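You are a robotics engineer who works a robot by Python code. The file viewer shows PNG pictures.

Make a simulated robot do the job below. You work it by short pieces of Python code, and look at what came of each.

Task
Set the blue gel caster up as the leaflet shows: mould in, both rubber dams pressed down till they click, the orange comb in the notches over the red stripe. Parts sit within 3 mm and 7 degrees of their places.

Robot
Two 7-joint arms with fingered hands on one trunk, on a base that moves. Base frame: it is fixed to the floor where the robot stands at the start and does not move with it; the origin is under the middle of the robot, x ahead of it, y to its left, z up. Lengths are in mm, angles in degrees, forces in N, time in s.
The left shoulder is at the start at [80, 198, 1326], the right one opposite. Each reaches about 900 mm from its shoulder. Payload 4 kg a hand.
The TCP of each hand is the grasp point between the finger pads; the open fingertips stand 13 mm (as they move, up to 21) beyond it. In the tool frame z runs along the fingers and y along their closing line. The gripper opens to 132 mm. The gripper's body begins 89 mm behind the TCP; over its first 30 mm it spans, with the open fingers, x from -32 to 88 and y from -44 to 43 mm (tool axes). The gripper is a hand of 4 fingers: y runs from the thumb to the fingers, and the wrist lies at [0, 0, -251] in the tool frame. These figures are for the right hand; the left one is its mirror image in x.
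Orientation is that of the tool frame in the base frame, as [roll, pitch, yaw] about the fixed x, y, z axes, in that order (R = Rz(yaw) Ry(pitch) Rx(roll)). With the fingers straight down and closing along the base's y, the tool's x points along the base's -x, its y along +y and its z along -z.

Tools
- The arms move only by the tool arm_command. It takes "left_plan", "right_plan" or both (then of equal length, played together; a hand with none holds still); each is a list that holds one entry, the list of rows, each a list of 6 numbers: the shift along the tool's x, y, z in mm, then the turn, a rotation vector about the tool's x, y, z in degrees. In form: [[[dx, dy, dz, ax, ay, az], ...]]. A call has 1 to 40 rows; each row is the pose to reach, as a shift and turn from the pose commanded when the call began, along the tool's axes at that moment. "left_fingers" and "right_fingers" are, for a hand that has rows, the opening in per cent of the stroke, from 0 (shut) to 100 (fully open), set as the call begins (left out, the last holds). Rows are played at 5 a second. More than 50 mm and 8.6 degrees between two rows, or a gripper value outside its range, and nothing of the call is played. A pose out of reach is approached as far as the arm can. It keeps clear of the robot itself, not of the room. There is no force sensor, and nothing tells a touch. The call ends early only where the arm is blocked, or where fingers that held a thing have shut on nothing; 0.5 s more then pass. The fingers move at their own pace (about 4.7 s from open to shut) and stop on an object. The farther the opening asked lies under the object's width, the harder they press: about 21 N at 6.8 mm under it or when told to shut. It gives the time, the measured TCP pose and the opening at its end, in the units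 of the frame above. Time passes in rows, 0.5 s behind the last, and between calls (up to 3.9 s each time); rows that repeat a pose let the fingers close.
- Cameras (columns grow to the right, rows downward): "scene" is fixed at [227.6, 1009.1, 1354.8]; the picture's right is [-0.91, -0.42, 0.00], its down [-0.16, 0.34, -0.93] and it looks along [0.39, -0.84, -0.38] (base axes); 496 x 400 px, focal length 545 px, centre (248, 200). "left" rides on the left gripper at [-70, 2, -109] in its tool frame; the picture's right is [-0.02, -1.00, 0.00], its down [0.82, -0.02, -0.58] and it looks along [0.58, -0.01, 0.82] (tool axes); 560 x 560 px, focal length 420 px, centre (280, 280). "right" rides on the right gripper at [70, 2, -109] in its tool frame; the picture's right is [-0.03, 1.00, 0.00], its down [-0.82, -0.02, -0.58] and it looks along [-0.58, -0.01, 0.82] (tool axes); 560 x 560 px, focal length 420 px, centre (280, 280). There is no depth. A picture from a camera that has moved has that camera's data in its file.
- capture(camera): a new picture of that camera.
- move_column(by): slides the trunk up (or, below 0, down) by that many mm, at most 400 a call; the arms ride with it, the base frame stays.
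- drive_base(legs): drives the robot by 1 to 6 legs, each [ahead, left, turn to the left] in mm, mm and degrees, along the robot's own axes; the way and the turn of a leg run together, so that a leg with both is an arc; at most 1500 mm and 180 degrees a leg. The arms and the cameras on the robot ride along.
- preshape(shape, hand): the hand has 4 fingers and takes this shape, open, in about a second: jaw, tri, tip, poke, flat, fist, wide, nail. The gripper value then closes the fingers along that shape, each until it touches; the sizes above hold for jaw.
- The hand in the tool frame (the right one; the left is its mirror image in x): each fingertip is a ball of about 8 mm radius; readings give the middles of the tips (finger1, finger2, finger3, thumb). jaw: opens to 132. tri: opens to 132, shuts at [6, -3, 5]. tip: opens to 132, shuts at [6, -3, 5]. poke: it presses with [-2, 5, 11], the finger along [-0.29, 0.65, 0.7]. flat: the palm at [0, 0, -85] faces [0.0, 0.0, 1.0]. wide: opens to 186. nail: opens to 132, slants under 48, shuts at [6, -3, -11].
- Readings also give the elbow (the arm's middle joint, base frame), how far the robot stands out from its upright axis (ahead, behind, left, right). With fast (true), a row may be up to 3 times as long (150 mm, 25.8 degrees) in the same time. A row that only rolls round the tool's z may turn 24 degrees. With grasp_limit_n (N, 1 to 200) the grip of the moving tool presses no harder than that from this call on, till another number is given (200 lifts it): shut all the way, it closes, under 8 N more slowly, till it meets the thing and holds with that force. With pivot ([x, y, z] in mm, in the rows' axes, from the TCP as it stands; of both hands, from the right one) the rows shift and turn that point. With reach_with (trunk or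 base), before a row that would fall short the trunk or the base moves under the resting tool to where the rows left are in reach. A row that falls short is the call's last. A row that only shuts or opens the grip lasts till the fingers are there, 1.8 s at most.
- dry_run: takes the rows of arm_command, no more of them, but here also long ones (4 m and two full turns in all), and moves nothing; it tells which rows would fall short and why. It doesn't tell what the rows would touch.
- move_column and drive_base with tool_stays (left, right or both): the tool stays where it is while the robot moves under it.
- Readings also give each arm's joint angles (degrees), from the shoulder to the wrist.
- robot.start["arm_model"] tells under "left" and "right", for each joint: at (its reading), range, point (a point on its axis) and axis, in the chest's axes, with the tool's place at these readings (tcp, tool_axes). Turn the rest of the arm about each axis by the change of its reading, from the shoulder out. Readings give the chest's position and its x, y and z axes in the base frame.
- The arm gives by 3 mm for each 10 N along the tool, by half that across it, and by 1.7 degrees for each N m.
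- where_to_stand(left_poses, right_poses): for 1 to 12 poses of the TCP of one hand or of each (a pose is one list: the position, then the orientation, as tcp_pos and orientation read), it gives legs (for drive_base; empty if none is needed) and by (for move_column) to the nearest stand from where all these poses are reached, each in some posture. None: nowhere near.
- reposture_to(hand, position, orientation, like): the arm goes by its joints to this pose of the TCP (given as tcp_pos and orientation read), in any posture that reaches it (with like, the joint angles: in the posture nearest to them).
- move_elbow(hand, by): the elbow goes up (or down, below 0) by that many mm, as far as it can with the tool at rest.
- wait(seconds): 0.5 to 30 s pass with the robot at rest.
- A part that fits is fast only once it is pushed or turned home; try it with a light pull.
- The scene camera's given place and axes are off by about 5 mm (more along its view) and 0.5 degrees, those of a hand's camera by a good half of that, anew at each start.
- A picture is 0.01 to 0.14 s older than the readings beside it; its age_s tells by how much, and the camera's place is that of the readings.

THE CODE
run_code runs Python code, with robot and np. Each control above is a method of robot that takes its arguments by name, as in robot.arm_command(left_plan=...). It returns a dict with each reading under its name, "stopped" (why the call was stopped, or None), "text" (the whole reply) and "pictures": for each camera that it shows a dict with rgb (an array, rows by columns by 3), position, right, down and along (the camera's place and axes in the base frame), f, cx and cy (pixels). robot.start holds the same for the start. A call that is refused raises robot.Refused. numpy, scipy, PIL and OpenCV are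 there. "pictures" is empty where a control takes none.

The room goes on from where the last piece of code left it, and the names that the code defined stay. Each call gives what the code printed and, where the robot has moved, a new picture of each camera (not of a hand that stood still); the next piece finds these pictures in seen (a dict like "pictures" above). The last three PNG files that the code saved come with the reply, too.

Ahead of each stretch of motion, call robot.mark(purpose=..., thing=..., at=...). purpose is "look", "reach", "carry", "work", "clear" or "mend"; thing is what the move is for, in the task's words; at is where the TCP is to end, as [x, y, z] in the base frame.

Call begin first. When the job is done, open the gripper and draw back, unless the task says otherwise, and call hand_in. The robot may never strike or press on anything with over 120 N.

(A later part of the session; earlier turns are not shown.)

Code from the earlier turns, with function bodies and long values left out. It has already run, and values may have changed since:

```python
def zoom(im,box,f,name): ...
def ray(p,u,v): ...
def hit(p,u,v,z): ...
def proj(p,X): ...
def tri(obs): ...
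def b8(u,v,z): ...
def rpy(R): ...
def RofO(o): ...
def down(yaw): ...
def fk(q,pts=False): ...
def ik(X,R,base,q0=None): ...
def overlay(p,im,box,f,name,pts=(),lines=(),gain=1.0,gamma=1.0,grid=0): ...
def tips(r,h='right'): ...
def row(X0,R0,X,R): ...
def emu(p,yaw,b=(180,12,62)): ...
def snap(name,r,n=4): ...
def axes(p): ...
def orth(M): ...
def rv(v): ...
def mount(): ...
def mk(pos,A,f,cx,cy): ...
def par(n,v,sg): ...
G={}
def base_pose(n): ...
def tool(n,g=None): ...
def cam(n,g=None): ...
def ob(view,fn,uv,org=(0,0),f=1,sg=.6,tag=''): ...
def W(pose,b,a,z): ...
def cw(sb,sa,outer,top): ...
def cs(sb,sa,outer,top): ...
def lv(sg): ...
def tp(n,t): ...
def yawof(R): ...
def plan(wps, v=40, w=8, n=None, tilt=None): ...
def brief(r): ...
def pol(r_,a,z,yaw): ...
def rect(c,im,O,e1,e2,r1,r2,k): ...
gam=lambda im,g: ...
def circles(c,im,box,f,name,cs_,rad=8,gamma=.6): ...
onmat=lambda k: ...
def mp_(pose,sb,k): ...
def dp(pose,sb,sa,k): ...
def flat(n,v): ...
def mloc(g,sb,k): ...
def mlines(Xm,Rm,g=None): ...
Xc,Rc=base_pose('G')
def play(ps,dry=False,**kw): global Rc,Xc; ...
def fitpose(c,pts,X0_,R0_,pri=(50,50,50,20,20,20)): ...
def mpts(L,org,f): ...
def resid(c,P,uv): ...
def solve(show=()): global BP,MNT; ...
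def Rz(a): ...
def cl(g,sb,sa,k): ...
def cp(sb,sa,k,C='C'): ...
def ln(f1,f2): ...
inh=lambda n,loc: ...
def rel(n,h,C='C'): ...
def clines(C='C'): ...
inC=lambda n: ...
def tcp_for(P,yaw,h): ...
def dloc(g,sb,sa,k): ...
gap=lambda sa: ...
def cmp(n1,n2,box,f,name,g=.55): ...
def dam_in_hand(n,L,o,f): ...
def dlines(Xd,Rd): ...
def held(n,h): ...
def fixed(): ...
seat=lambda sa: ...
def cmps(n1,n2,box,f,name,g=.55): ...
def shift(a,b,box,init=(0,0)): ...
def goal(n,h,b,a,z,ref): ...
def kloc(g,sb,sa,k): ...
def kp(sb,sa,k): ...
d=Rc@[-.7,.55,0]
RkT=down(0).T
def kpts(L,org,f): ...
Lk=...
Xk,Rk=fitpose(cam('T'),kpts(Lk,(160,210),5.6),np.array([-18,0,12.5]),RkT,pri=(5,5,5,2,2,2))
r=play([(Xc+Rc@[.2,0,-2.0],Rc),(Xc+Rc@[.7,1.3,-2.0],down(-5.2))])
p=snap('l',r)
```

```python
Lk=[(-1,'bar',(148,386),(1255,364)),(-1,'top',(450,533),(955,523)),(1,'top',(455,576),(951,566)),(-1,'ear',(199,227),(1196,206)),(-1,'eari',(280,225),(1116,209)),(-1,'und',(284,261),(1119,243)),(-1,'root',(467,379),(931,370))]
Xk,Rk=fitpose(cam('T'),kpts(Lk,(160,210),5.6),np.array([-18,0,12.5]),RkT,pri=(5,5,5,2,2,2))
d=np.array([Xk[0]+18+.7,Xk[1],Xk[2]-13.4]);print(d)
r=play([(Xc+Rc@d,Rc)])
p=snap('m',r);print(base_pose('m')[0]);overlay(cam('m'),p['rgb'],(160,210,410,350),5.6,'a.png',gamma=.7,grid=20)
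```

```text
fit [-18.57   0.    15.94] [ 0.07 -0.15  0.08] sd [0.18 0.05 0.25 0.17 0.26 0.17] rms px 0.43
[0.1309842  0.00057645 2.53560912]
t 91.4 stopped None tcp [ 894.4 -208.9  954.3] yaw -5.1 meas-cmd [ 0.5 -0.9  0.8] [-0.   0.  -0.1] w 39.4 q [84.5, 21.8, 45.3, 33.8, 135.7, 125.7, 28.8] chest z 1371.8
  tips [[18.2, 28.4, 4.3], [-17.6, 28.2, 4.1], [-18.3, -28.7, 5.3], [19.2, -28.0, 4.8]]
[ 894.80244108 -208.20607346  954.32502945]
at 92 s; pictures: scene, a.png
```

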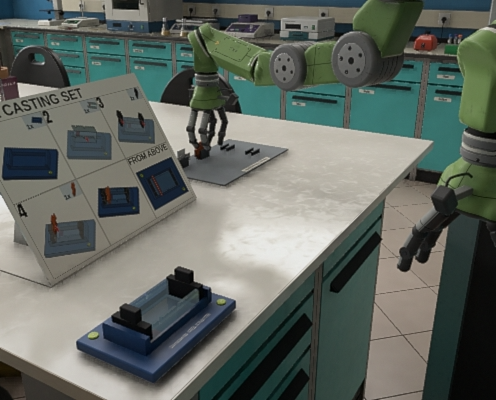

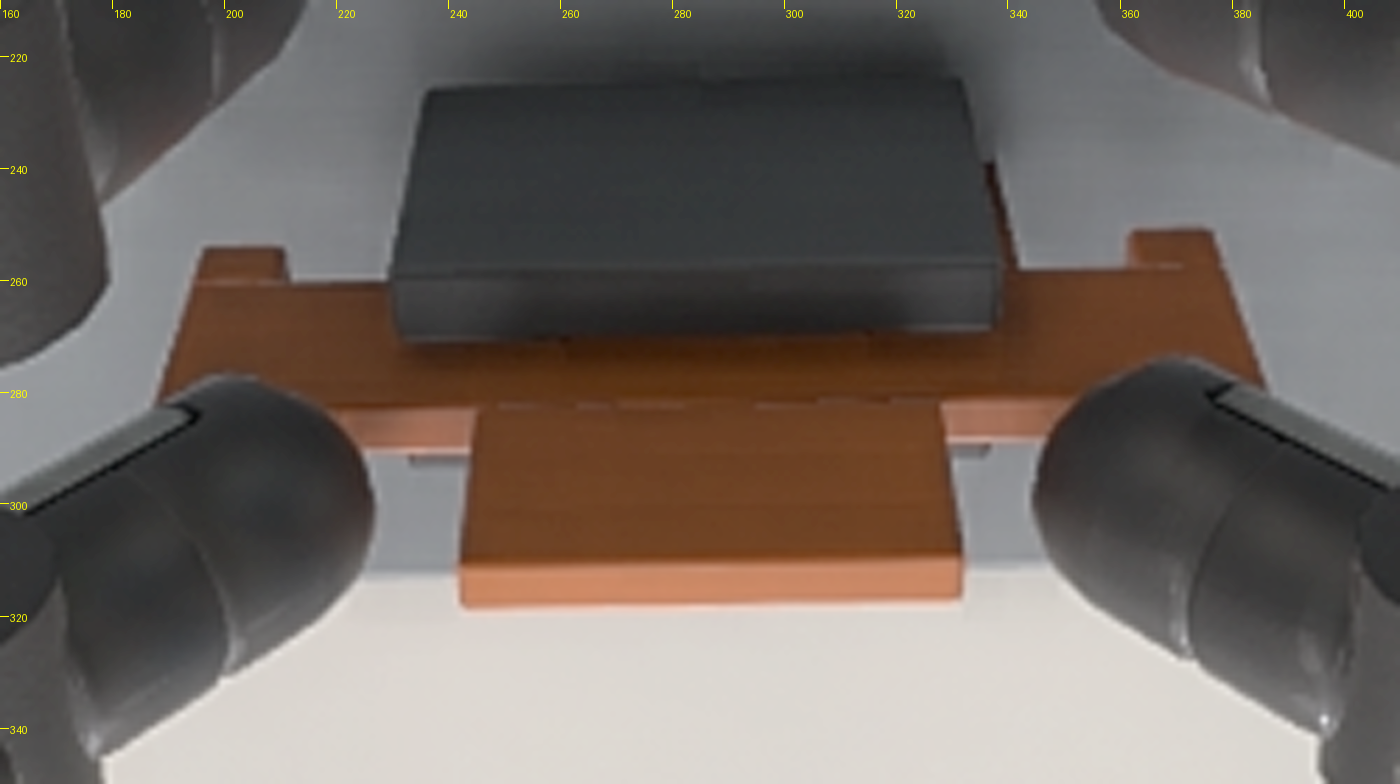

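```python
Lk=[(-1,'top',(457,567),(965,558)),(1,'top',(462,609),(962,600)),(-1,'ear',(203,248),(1213,229)),(-1,'eari',(284,247),(1128,231)),(-1,'und',(288,283),(1132,266)),(-1,'root',(475,408),(942,400))]
Xk,Rk=fitpose(cam('T'),kpts(Lk,(160,210),5.6),np.array([-18,0,12.5]),RkT,pri=(5,5,5,2,2,2))
d=np.array([np.clip(Xk[0]+18,-1,1),Xk[1],0]);print(d)
r=play([(Xc+Rc@d,Rc)]*4,right_fingers=16.5,grasp_limit_n=5)
p=snap('n',r);overlay(cam('n'),p['rgb'],(160,210,410,350),5.6,'a.png',gamma=.7,grid=20)
```

```text
fit [-19.29   0.54  13.82] [-0.13  0.44  0.05] sd [0.22 0.05 0.3  0.17 0.27 0.19] rms px 0.44
[-1.          0.53623805  0.        ]
t 92.8 stopped None tcp [ 896.3 -207.   954.1] yaw -5.2 meas-cmd [1.3 0.6 0.6] [ 0.  -0.3 -0. ] w 24.0 q [84.5, 22.0, 44.9, 33.9, 136.1, 125.2, 29.2] chest z 1371.8
  tips [[18.6, 12.9, 3.4], [-17.7, 21.0, 4.9], [-18.0, -21.3, 3.9], [19.1, -15.0, 2.6]]
at 93 s; pictures: scene, right, a.png
```

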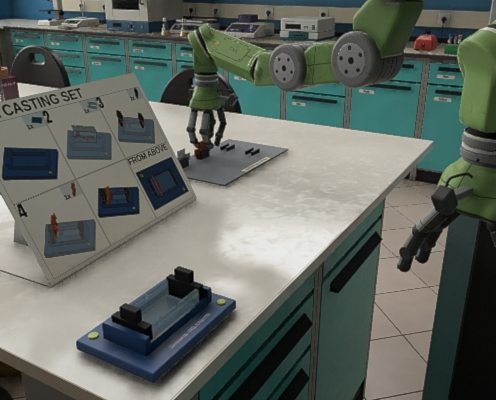

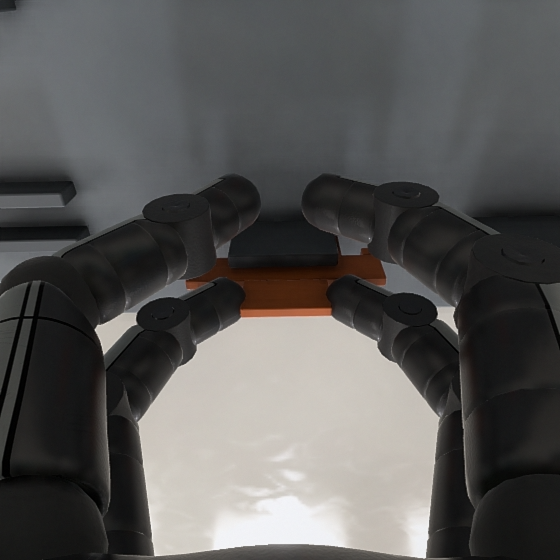

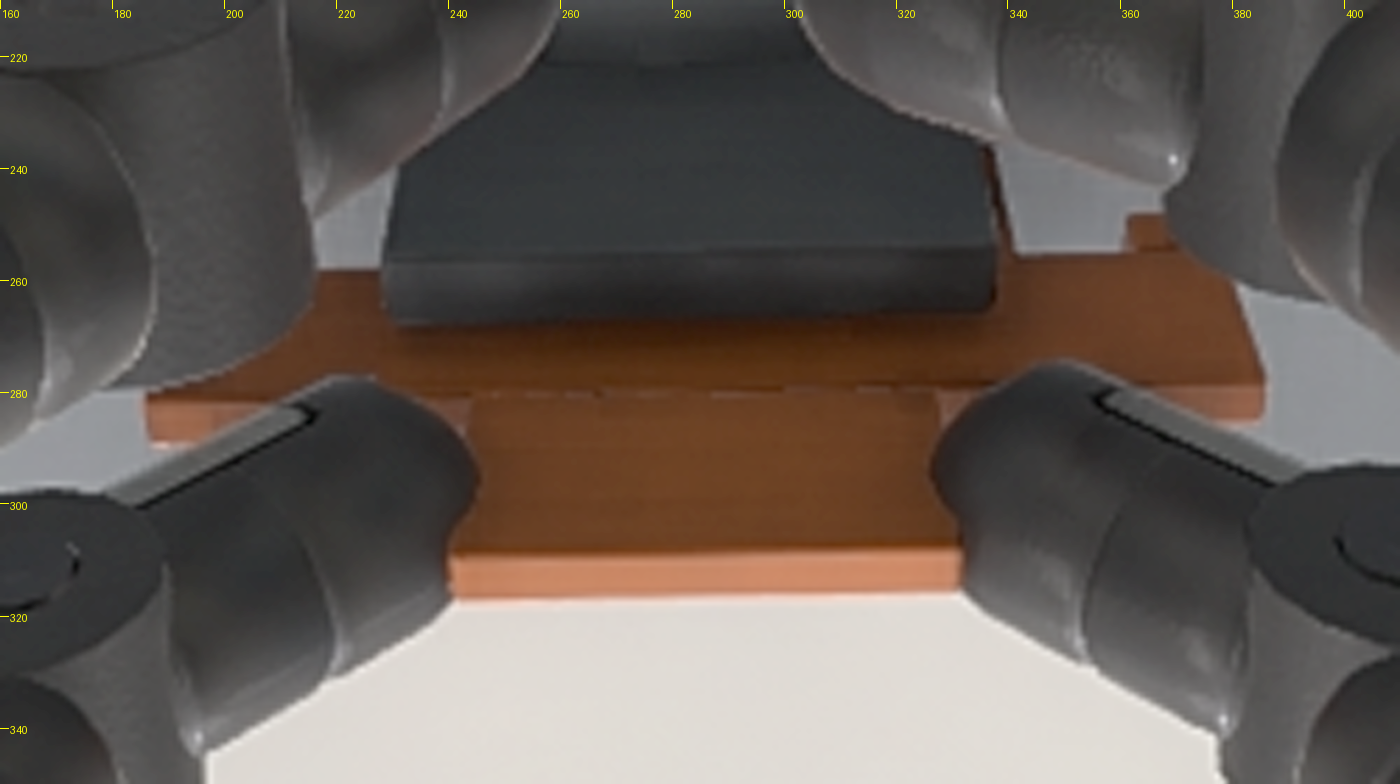

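```python
kt=W(G['C'],0,34.1,36);tg=kt+18*down(84.4)[:,0]+[0,0,13];print(tg)
robot.mark(purpose='carry',thing='orange comb',at=[float(a) for a in tg])
r=play([(Xc+[.4,0,z],Rc) for z in (3,8,15,23,30,35)])
p=snap('o',r);cmp('n','o',(160,190,410,350),5,'b.png');overlay(cam('o'),p['rgb'],(160,210,410,350),5.6,'a.png',gamma=.7,grid=20)
```

```text
[596.76476108 497.65979658 967.23781315]
t 95.2 stopped None tcp [ 896.4 -208.2  989.7] yaw -5.1 meas-cmd [ 1.  -0.6  1.2] [-0.   0.  -0.1] w 22.3 q [84.4, 22.2, 50.2, 32.3, 131.8, 131.9, 25.0] chest z 1372.8
  tips [[17.7, 19.1, 4.8], [-18.0, 21.2, 6.4], [-18.3, -21.5, 5.3], [19.1, -19.0, 4.9]]
at 95 s; pictures: scene, right, b.png, a.png
```

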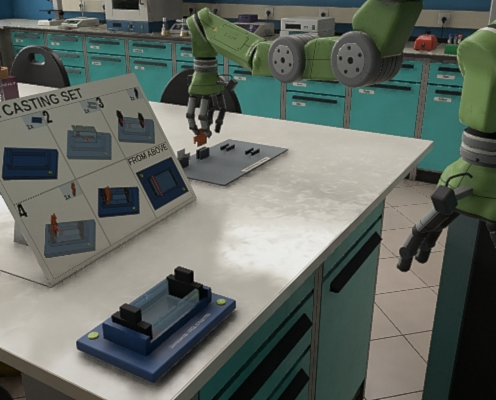

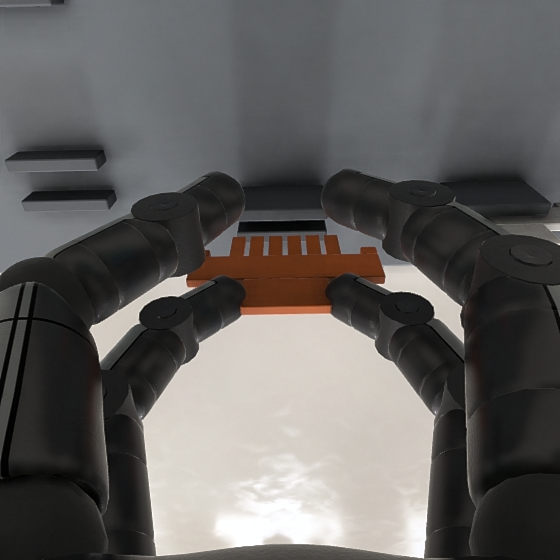

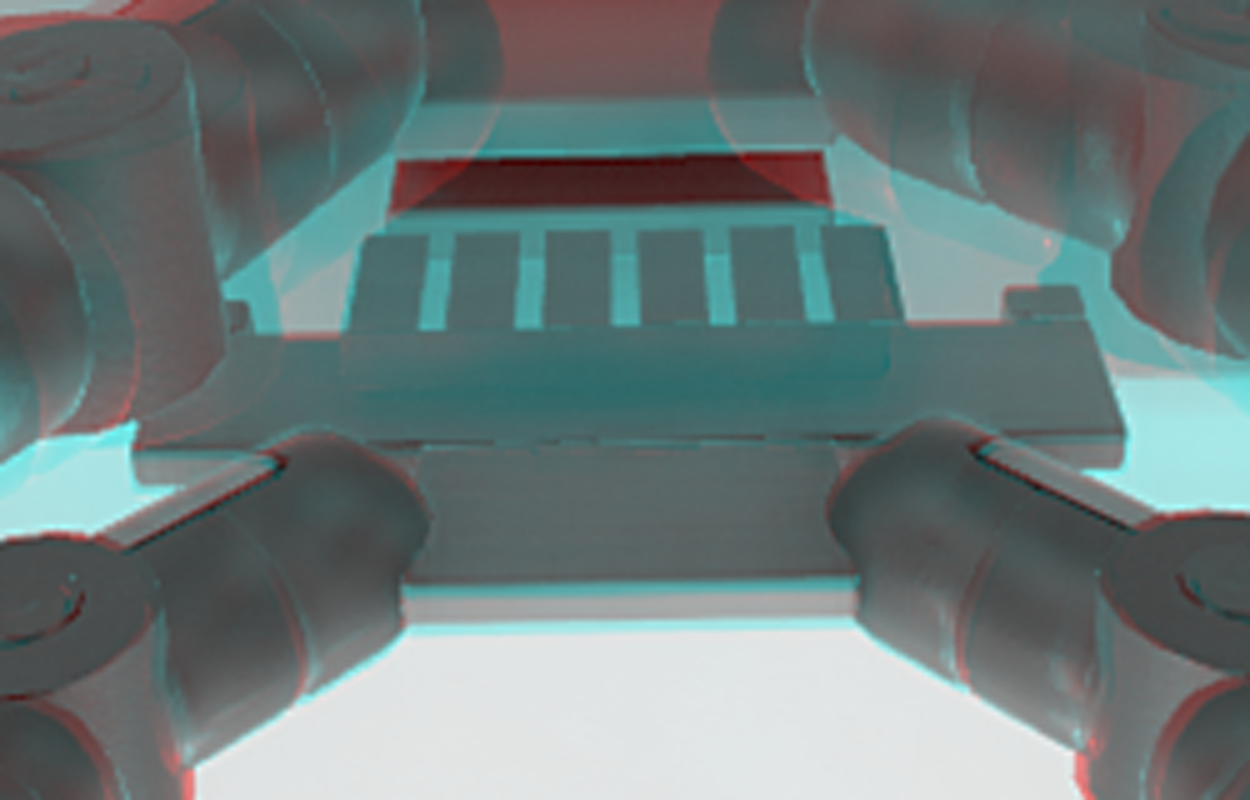

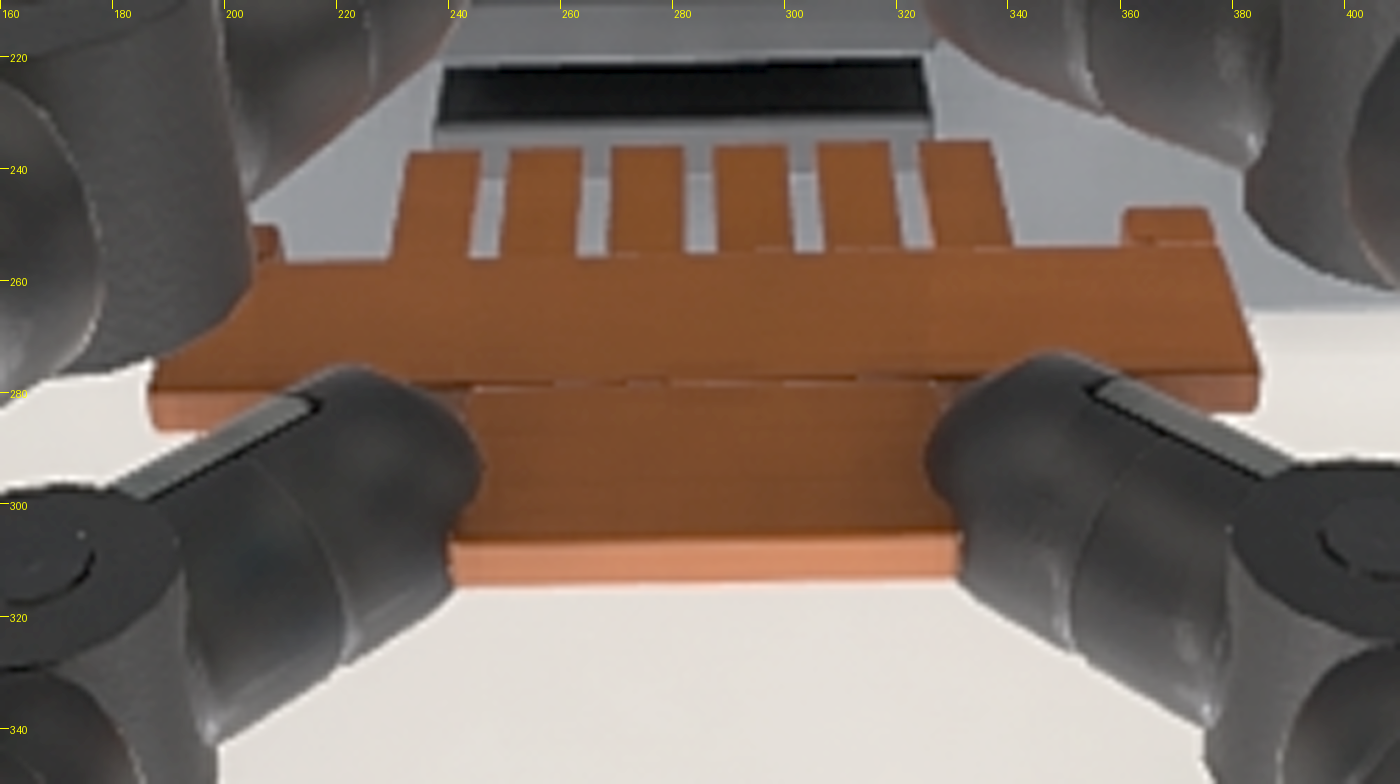

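```python
wp=[[850,-165,1012,2],pol(356,-2,1020,22),pol(354,22,1022,38),[662,320,1024,62],[tg[0]+8,tg[1]-22,1020,84],[tg[0],tg[1]-.5,1004,84.4],[tg[0],tg[1]-.5,989,84.4]]
r=play(plan(wp,v=28,w=5.5))
if r:
    p=snap('p',r);overlay(cam('p'),p['rgb'],(160,170,410,350),5.6,'a.png',gamma=.7,grid=20);overlay(cam('p'),p['rgb'],(130,0,440,200),4.5,'b.png',gamma=.7,grid=20);overlay(cam('S'),p['scene'],(95,250,195,350),10,'c.png',gamma=.7)
```

```text
t 102.7 stopped None tcp [598.1 497.  990.3] yaw 84.3 meas-cmd [ 1.3 -0.2  1.3] [0.1 0.1 0.1] w 22.2 q [-5.7, 23.8, 46.9, 34.7, 130.6, 133.3, 24.5] chest z 1371.5
  tips [[17.7, 19.1, 4.8], [-17.9, 19.4, 5.3], [-17.7, -20.4, 4.7], [19.1, -19.0, 4.9]]
at 103 s; pictures: scene, right, a.png, b.png, c.png
```

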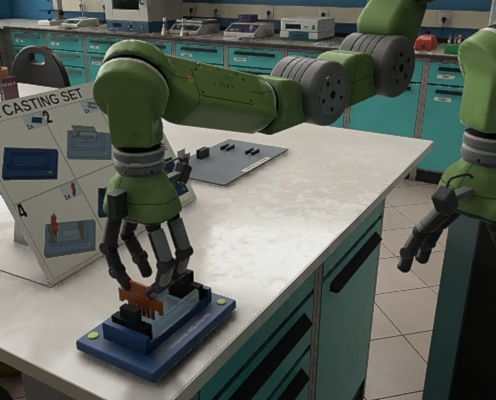

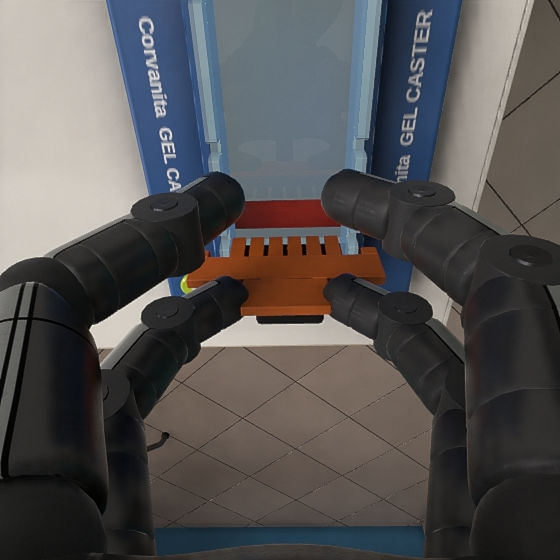

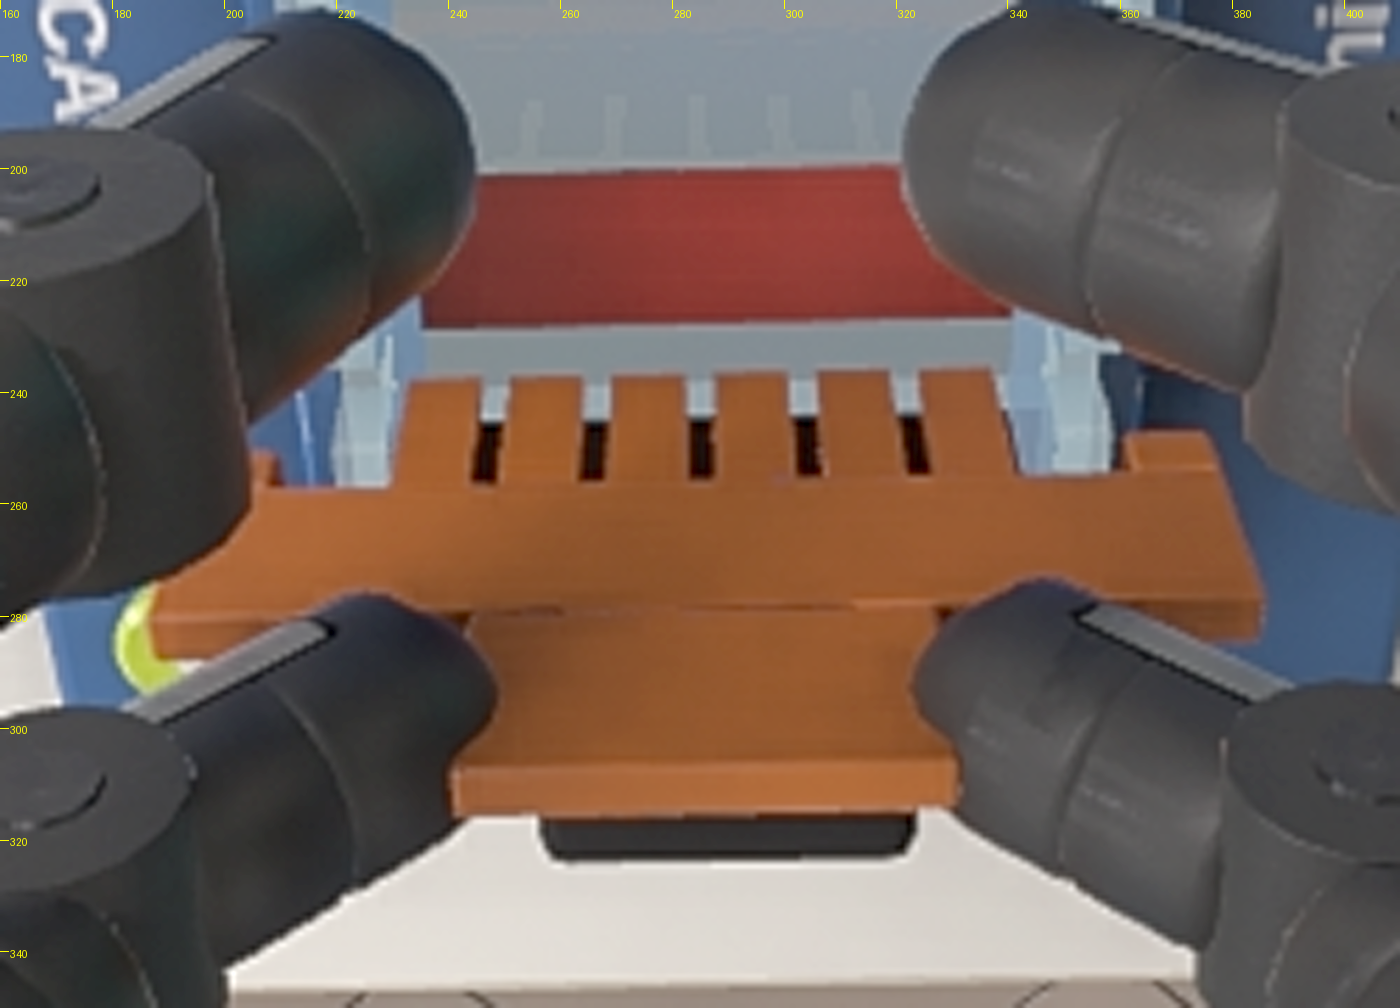

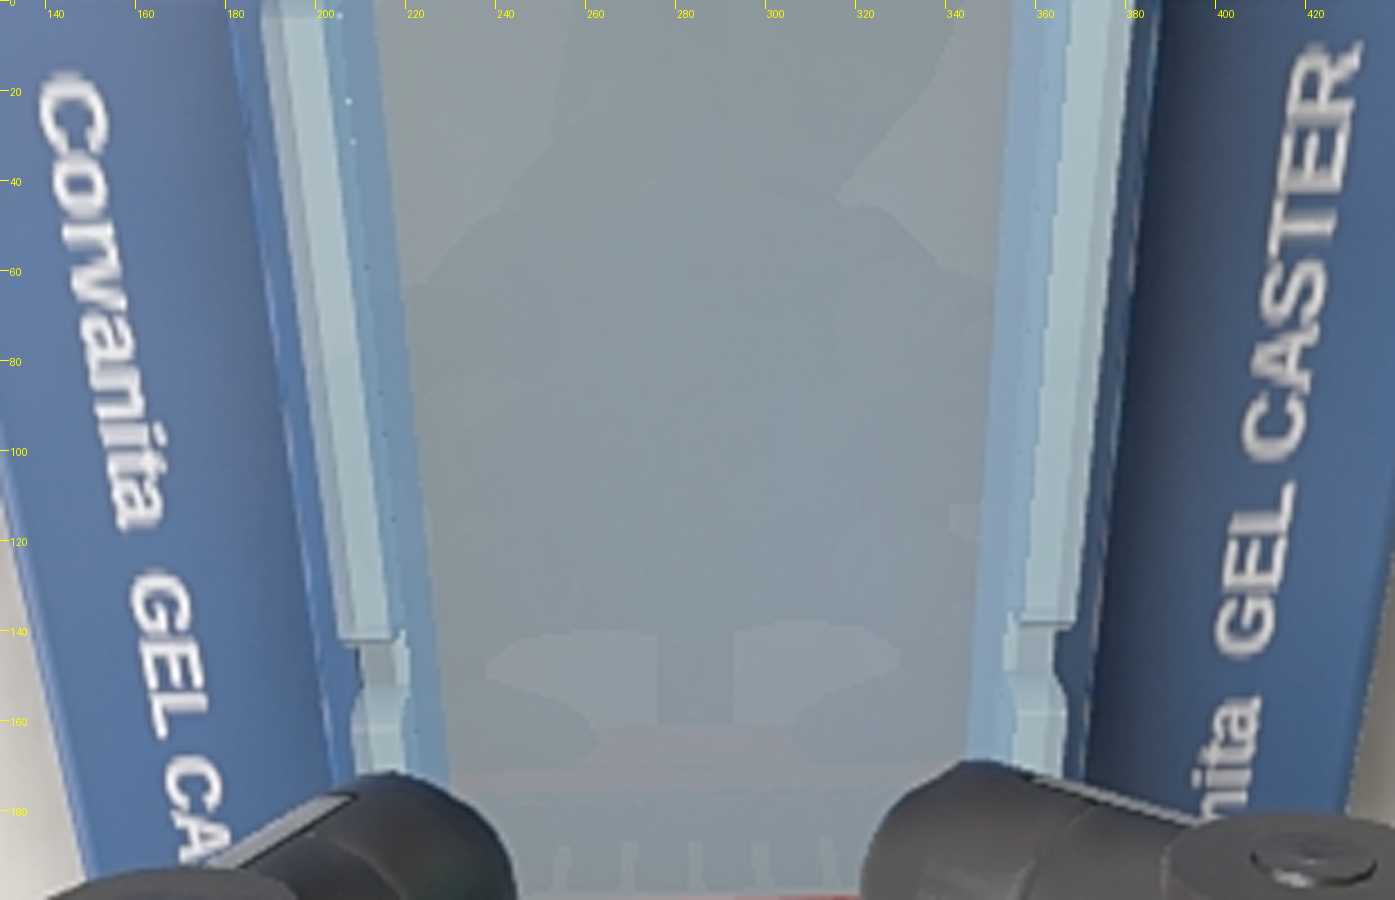

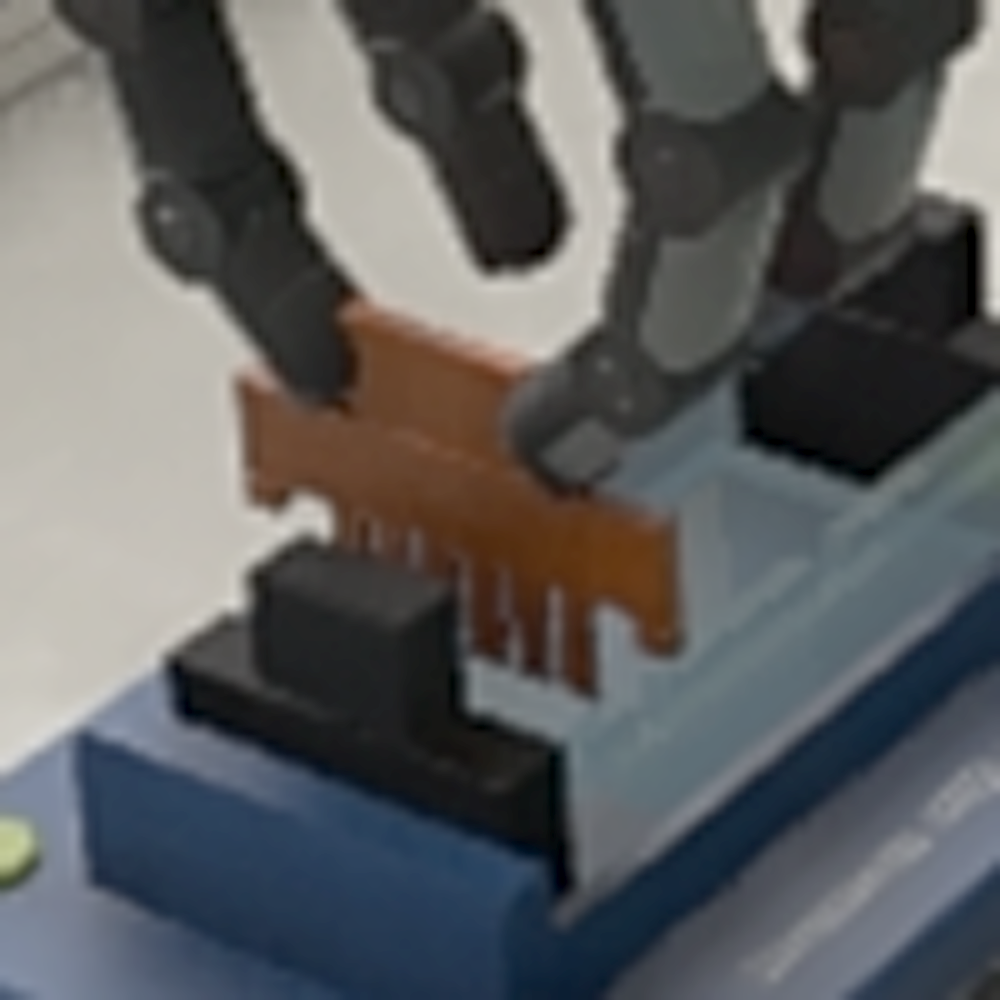

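```python
par('MC2',[0.1,0,1.6,180],[.3,.5,.3,.2]);par('KH',[-18,0,14,0,0,0],[2,2,2,3,3,3])
for k,l_,r_ in [('m+',(340,640),(1072,622)),('m-',(351,730),(1067,714)),('nt',(262,18),None)]:
    ob('p',mp_(inC('MC2'),-1,k),l_,(130,0),4.5,tag=k)
    if r_: ob('p',mp_(inC('MC2'),1,k),r_,(130,0),4.5,tag=k)
o=(160,170)
ob('p',mp_(inC('MC2'),-1,'s-'),(334,456),o,5.6);ob('p',mp_(inC('MC2'),1,'s-'),(1113,441),o,5.6)
kh=lambda n,sb,sa,k:(lambda g:g[n][:3]+rv(g[n][3:])@RkT@kloc(g,sb,sa,k))
for sb,k,l_,r_ in [(-1,'bar',(150,616),(1263,599)),(1,'bar',(155,659),(1259,638)),(-1,'top',(451,767),(962,758)),(1,'top',(455,815),(958,804)),(-1,'ear',None,(1206,431)),(-1,'eari',(277,452),(1123,433)),(-1,'und',(283,488),(1128,472))]:
    for sa,uv in((-1,l_),(1,r_)):
        if uv: ob('T',kh('KH',sb,sa,k),uv,o,5.6,.5,k)
solve(['MC2','KH','vp','kd'])
def heldk(n,h): X,R=tool(n);return X+R@G[h][:3],R@rv(G[h][3:])@RkT
def relk(n,h):
    M=inC('MC2')(G);Rm=Rz(M[3]-180);X,R=heldk(n,h);Q=Rm.T@R
    print('bar underside in mould frame',(Rm.T@(X+R@[0,0,-15]-M[:3])).round(2),'yaw %.2f'%np.degrees(np.arctan2(Q[1,0],Q[0,0])),'up',np.degrees(Q[:2,2]).round(2))
def klines(X,R):
    P=lambda *a:X+R@kloc(G,*a);L=[]
    for sb in(-1,1):
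        for sa in(-1,1):
            for a,b in[('top','root'),('root','bar'),('bar','ear'),('ear','eari'),('eari','und')]:L.append((P(sb,sa,a),P(sb,sa,b),(255,255,0)))
        for k in('top','und'):L.append((P(sb,-1,k),P(sb,1,k),(255,255,0)))
    return L
relk('p','KH');M=inC('MC2')(G)
overlay(cam('S'),p['scene'],(95,250,195,350),10,'c.png',gamma=.7,lines=klines(*heldk('p','KH'))+mlines(M[:3],Rz(M[3]))+dlines(*seat(1)))
```

```text
rms 0.6 [(14, 'S', '', [0.0, -2.7]), (55, 'D', 'D1root', [0.3, -2.9]), (56, 'D', 'D1root', [0.7, -2.6]), (189, 'N', 's-', [-0.7, 2.5]), (306, 'T', 'und', [-3.0, -0.2])]
mp [ 0.37 -1.16 -0.39] +- [0.37 0.25 0.43]
mr [ 0.   -0.13 -0.05] +- [0.08 0.07 0.08]
ff [0.32 0.63] +- [1.01 1.64]
MC2 [  0.01  -0.04   1.6  179.93] +- [0.27 0.38 0.28 0.12]
KH [-18.03   0.24  14.36  -0.     0.58   0.07] +- [0.48 0.17 0.73 0.22 0.7  0.21]
vp [ 0.26  0.02 -0.    0.01  0.01 -0.01] +- [0.33 0.38 0.41 0.07 0.07 0.07]
kd [  1.75  35.58  14.86  15.78 -15.03 -19.76  29.53] +- [0.05 0.2  0.1  0.27 0.36 0.41 0.2 ]
bar underside in mould frame [ 1.41 33.96 41.03] yaw 89.96 up [-0.15  0.65]
at 103 s; pictures: c.png
```

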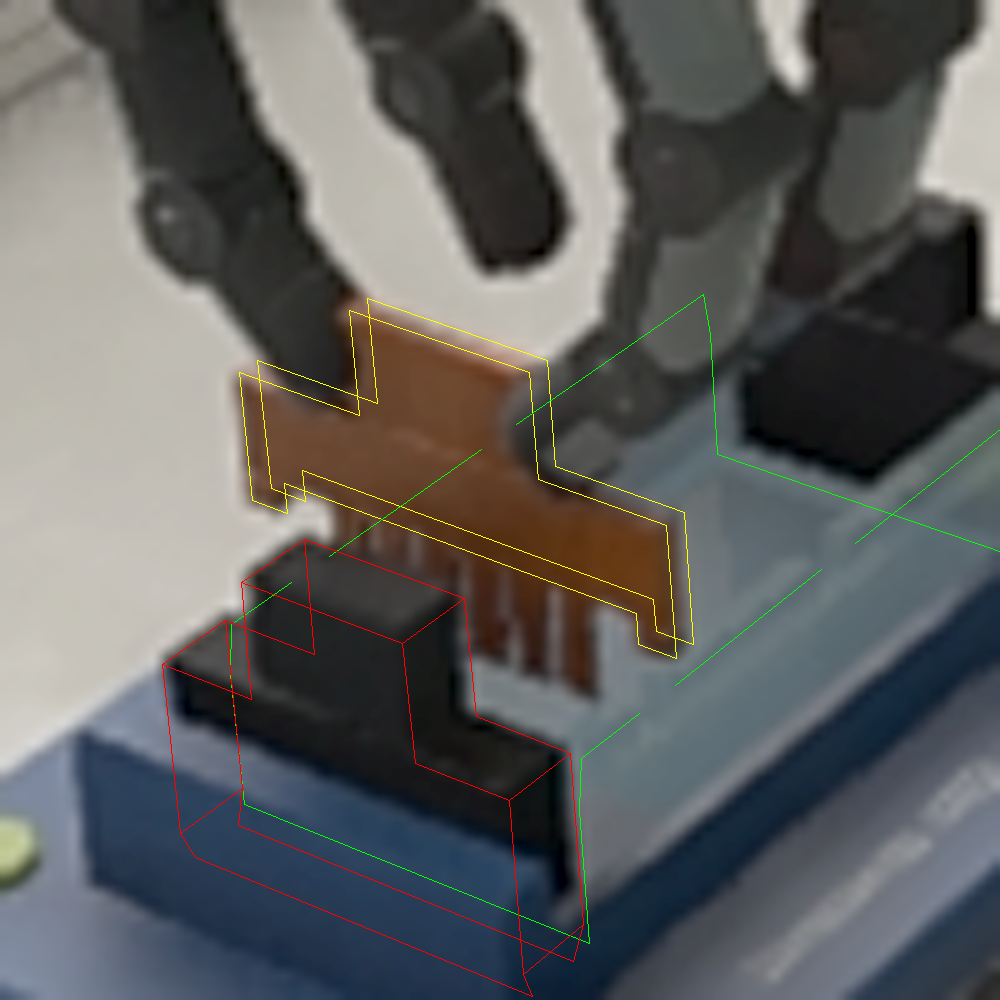

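```python
d=Rz(-5.6)@[-1.4,.1,0]
r=play([(Xc+d-[0,0,z],Rc) for z in (2,6,10,12.5)])
p=snap('q',r);overlay(cam('q'),p['rgb'],(160,170,410,350),5.6,'a.png',gamma=.7,grid=20);overlay(cam('q'),p['rgb'],(130,0,440,200),4.5,'b.png',gamma=.7,grid=20);cmp('p','q',(160,190,410,350),4,'c.png')
relk('q','KH')
```

```text
t 104.0 stopped None tcp [596.4 499.5 976.5] yaw 84.3 meas-cmd [1.  2.1 0. ] [0.1 0.1 0.1] w 22.3 q [-5.8, 23.6, 44.9, 35.7, 132.1, 131.2, 26.1] chest z 1371.5
  tips [[17.7, 19.1, 4.8], [-17.9, 19.4, 5.3], [-17.7, -20.4, 4.7], [19.1, -19.0, 4.9]]
bar underside in mould frame [-0.29 34.68 27.3 ] yaw 89.92 up [-0.08  0.68]
at 104 s; pictures: scene, right, a.png, b.png, c.png
```

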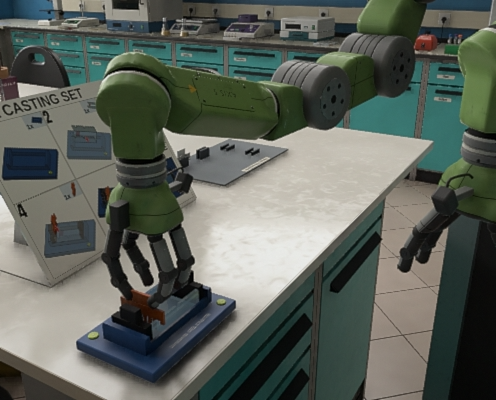

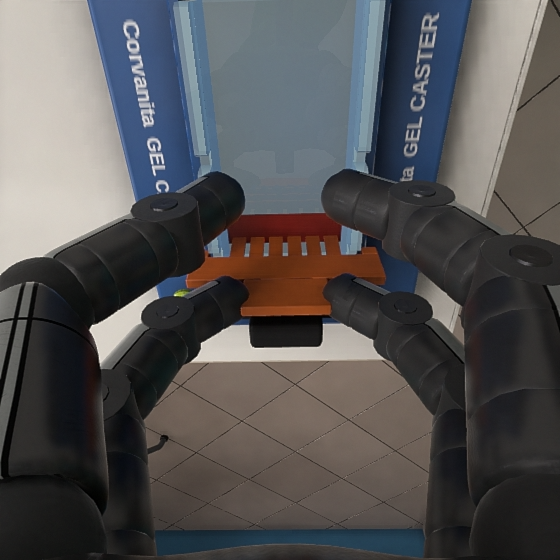

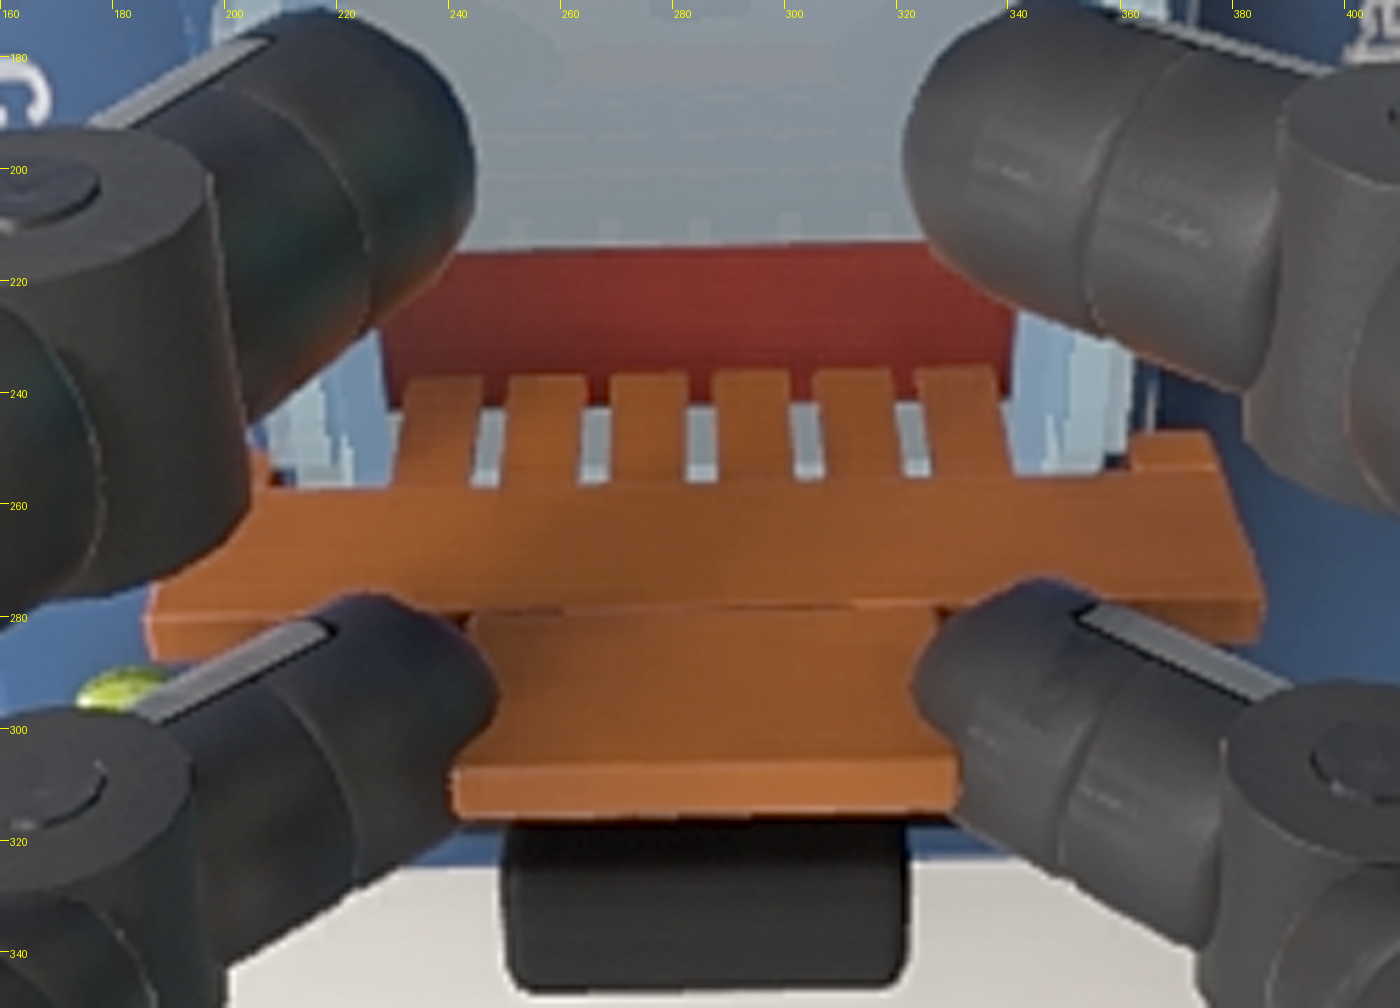

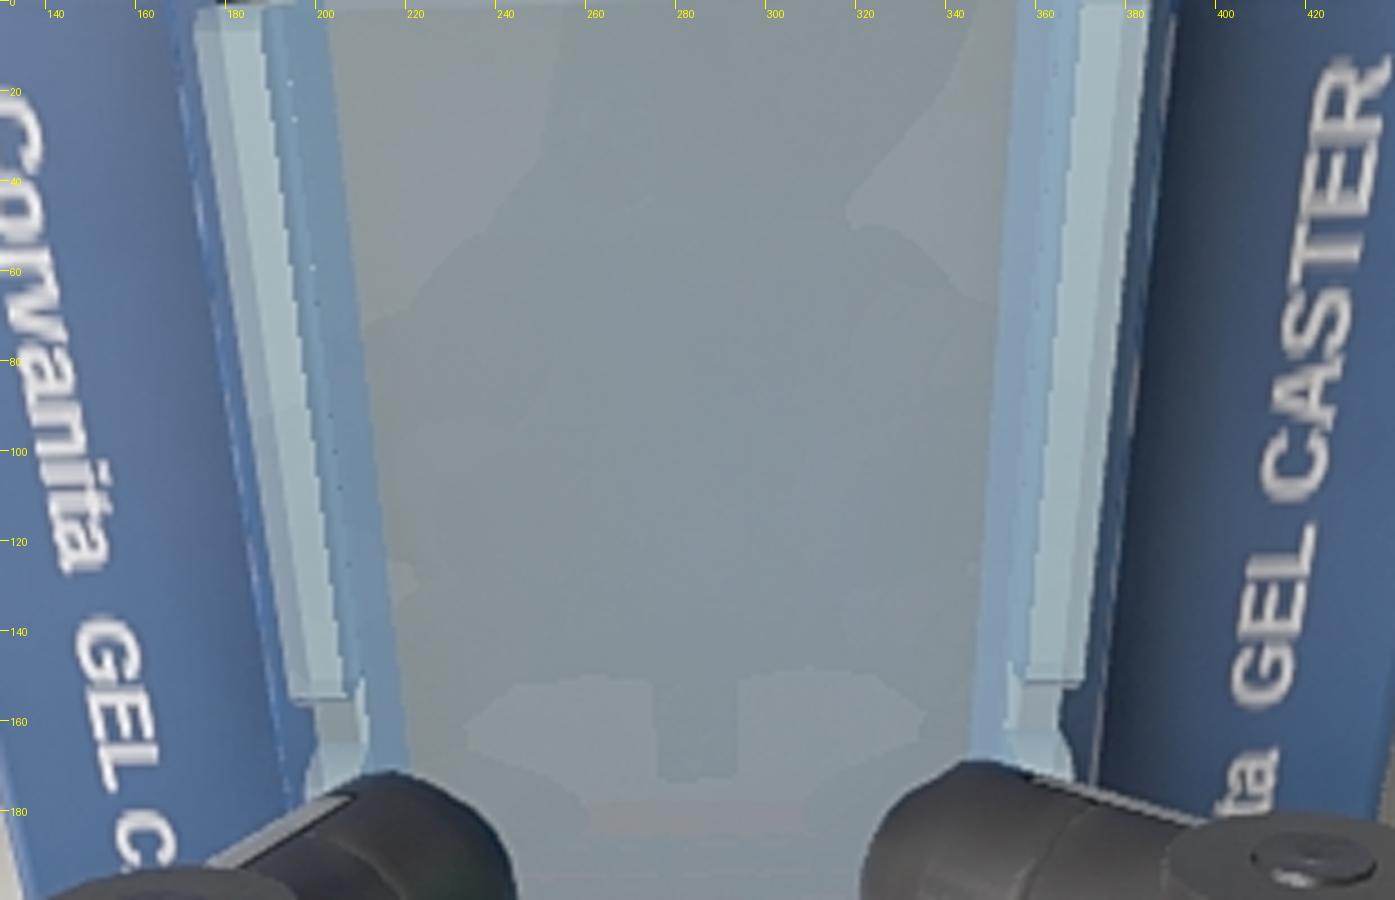

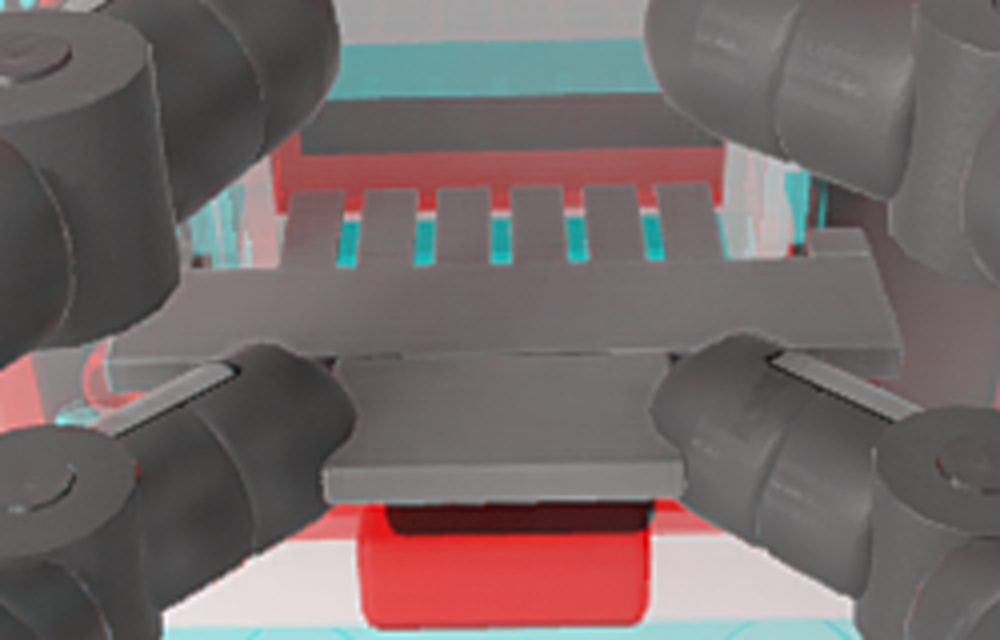

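```python
ob('q',mp_(inC('MC2'),-1,'m+'),(289,700),(130,0),4.5);ob('q',mp_(inC('MC2'),1,'m+'),(1083,681),(130,0),4.5);ob('q',mp_(inC('MC2'),-1,'nt'),(193,31),(130,0),4.5)
ob('q',mp_(inC('MC2'),-1,'s+'),(272,467),(160,170),5.6);ob('q',mp_(inC('MC2'),1,'s+'),(1130,452),(160,170),5.6)
solve(['MC2','KH','vq']);relk('q','KH')
```

```text
rms 0.6 [(14, 'S', '', [0.0, -2.7]), (55, 'D', 'D1root', [0.3, -2.9]), (56, 'D', 'D1root', [0.7, -2.6]), (189, 'N', 's-', [-0.7, 2.5]), (306, 'T', 'und', [-3.0, -0.2])]
mp [ 0.35 -1.13 -0.43] +- [0.37 0.25 0.43]
mr [ 0.   -0.14 -0.05] +- [0.08 0.07 0.08]
ff [0.35 0.64] +- [1.01 1.64]
MC2 [ -0.01   0.17   1.61 179.92] +- [0.25 0.35 0.27 0.1 ]
KH [-18.01   0.24  14.34   0.     0.59   0.07] +- [0.48 0.17 0.73 0.22 0.7  0.21]
vq [ 0.02 -0.52 -0.04  0.01  0.01 -0.  ] +- [0.28 0.34 0.36 0.07 0.07 0.06]
bar underside in mould frame [-0.21 33.91 27.25] yaw 89.93 up [-0.09  0.68]
at 104 s; pictures: none, as the robot has not moved
```

```python
r=play([(Xc+[.1,.1,-z],Rc) for z in (2,4.5,6.5,8)])
p=snap('r',r);overlay(cam('r'),p['rgb'],(160,170,410,360),5.6,'a.png',gamma=.7,grid=20);cmp('q','r',(160,190,410,350),4,'c.png')
relk('r','KH')
M=inC('MC2')(G);kseat=(W(M,0,-34.1,35.5),Rz(M[3]-90))
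overlay(cam('S'),p['scene'],(95,260,195,360),10,'b.png',gamma=.7,lines=klines(*kseat))
# notch depth from the earlier close view
cE=cam('E');Mp=onmat('M')(G)
for z in (19,20,21,22): print(z,[(Rz(-Mp[3])@(hit(cE,150+u/4.5,60+v/4.5,Mp[2]+z)-Mp[:3])).round(1)[:2] for u,v in [(170,851),(1003,832)]])
```

```text
t 105.2 stopped None tcp [595.2 499.3 969. ] yaw 84.3 meas-cmd [-0.3  1.8  0.5] [ 0.2 -0.1  0.1] w 22.5 q [-5.8, 23.4, 43.7, 36.4, 133.1, 129.7, 27.1] chest z 1371.6
  tips [[17.7, 19.1, 4.8], [-17.9, 19.4, 5.3], [-17.7, -20.4, 4.7], [19.1, -19.0, 4.9]]
bar underside in mould frame [-1.36 34.77 20.68] yaw 89.95 up [-0.15  0.36]
19 [array([-29.5,   1.3]), array([29.2,  1.1])]
20 [array([-29.2,   1.9]), array([29. ,  1.7])]
21 [array([-28.9,   2.5]), array([28.8,  2.3])]
22 [array([-28.7,   3. ]), array([28.5,  2.9])]
at 105 s; pictures: scene, right, a.png, c.png, b.png
```

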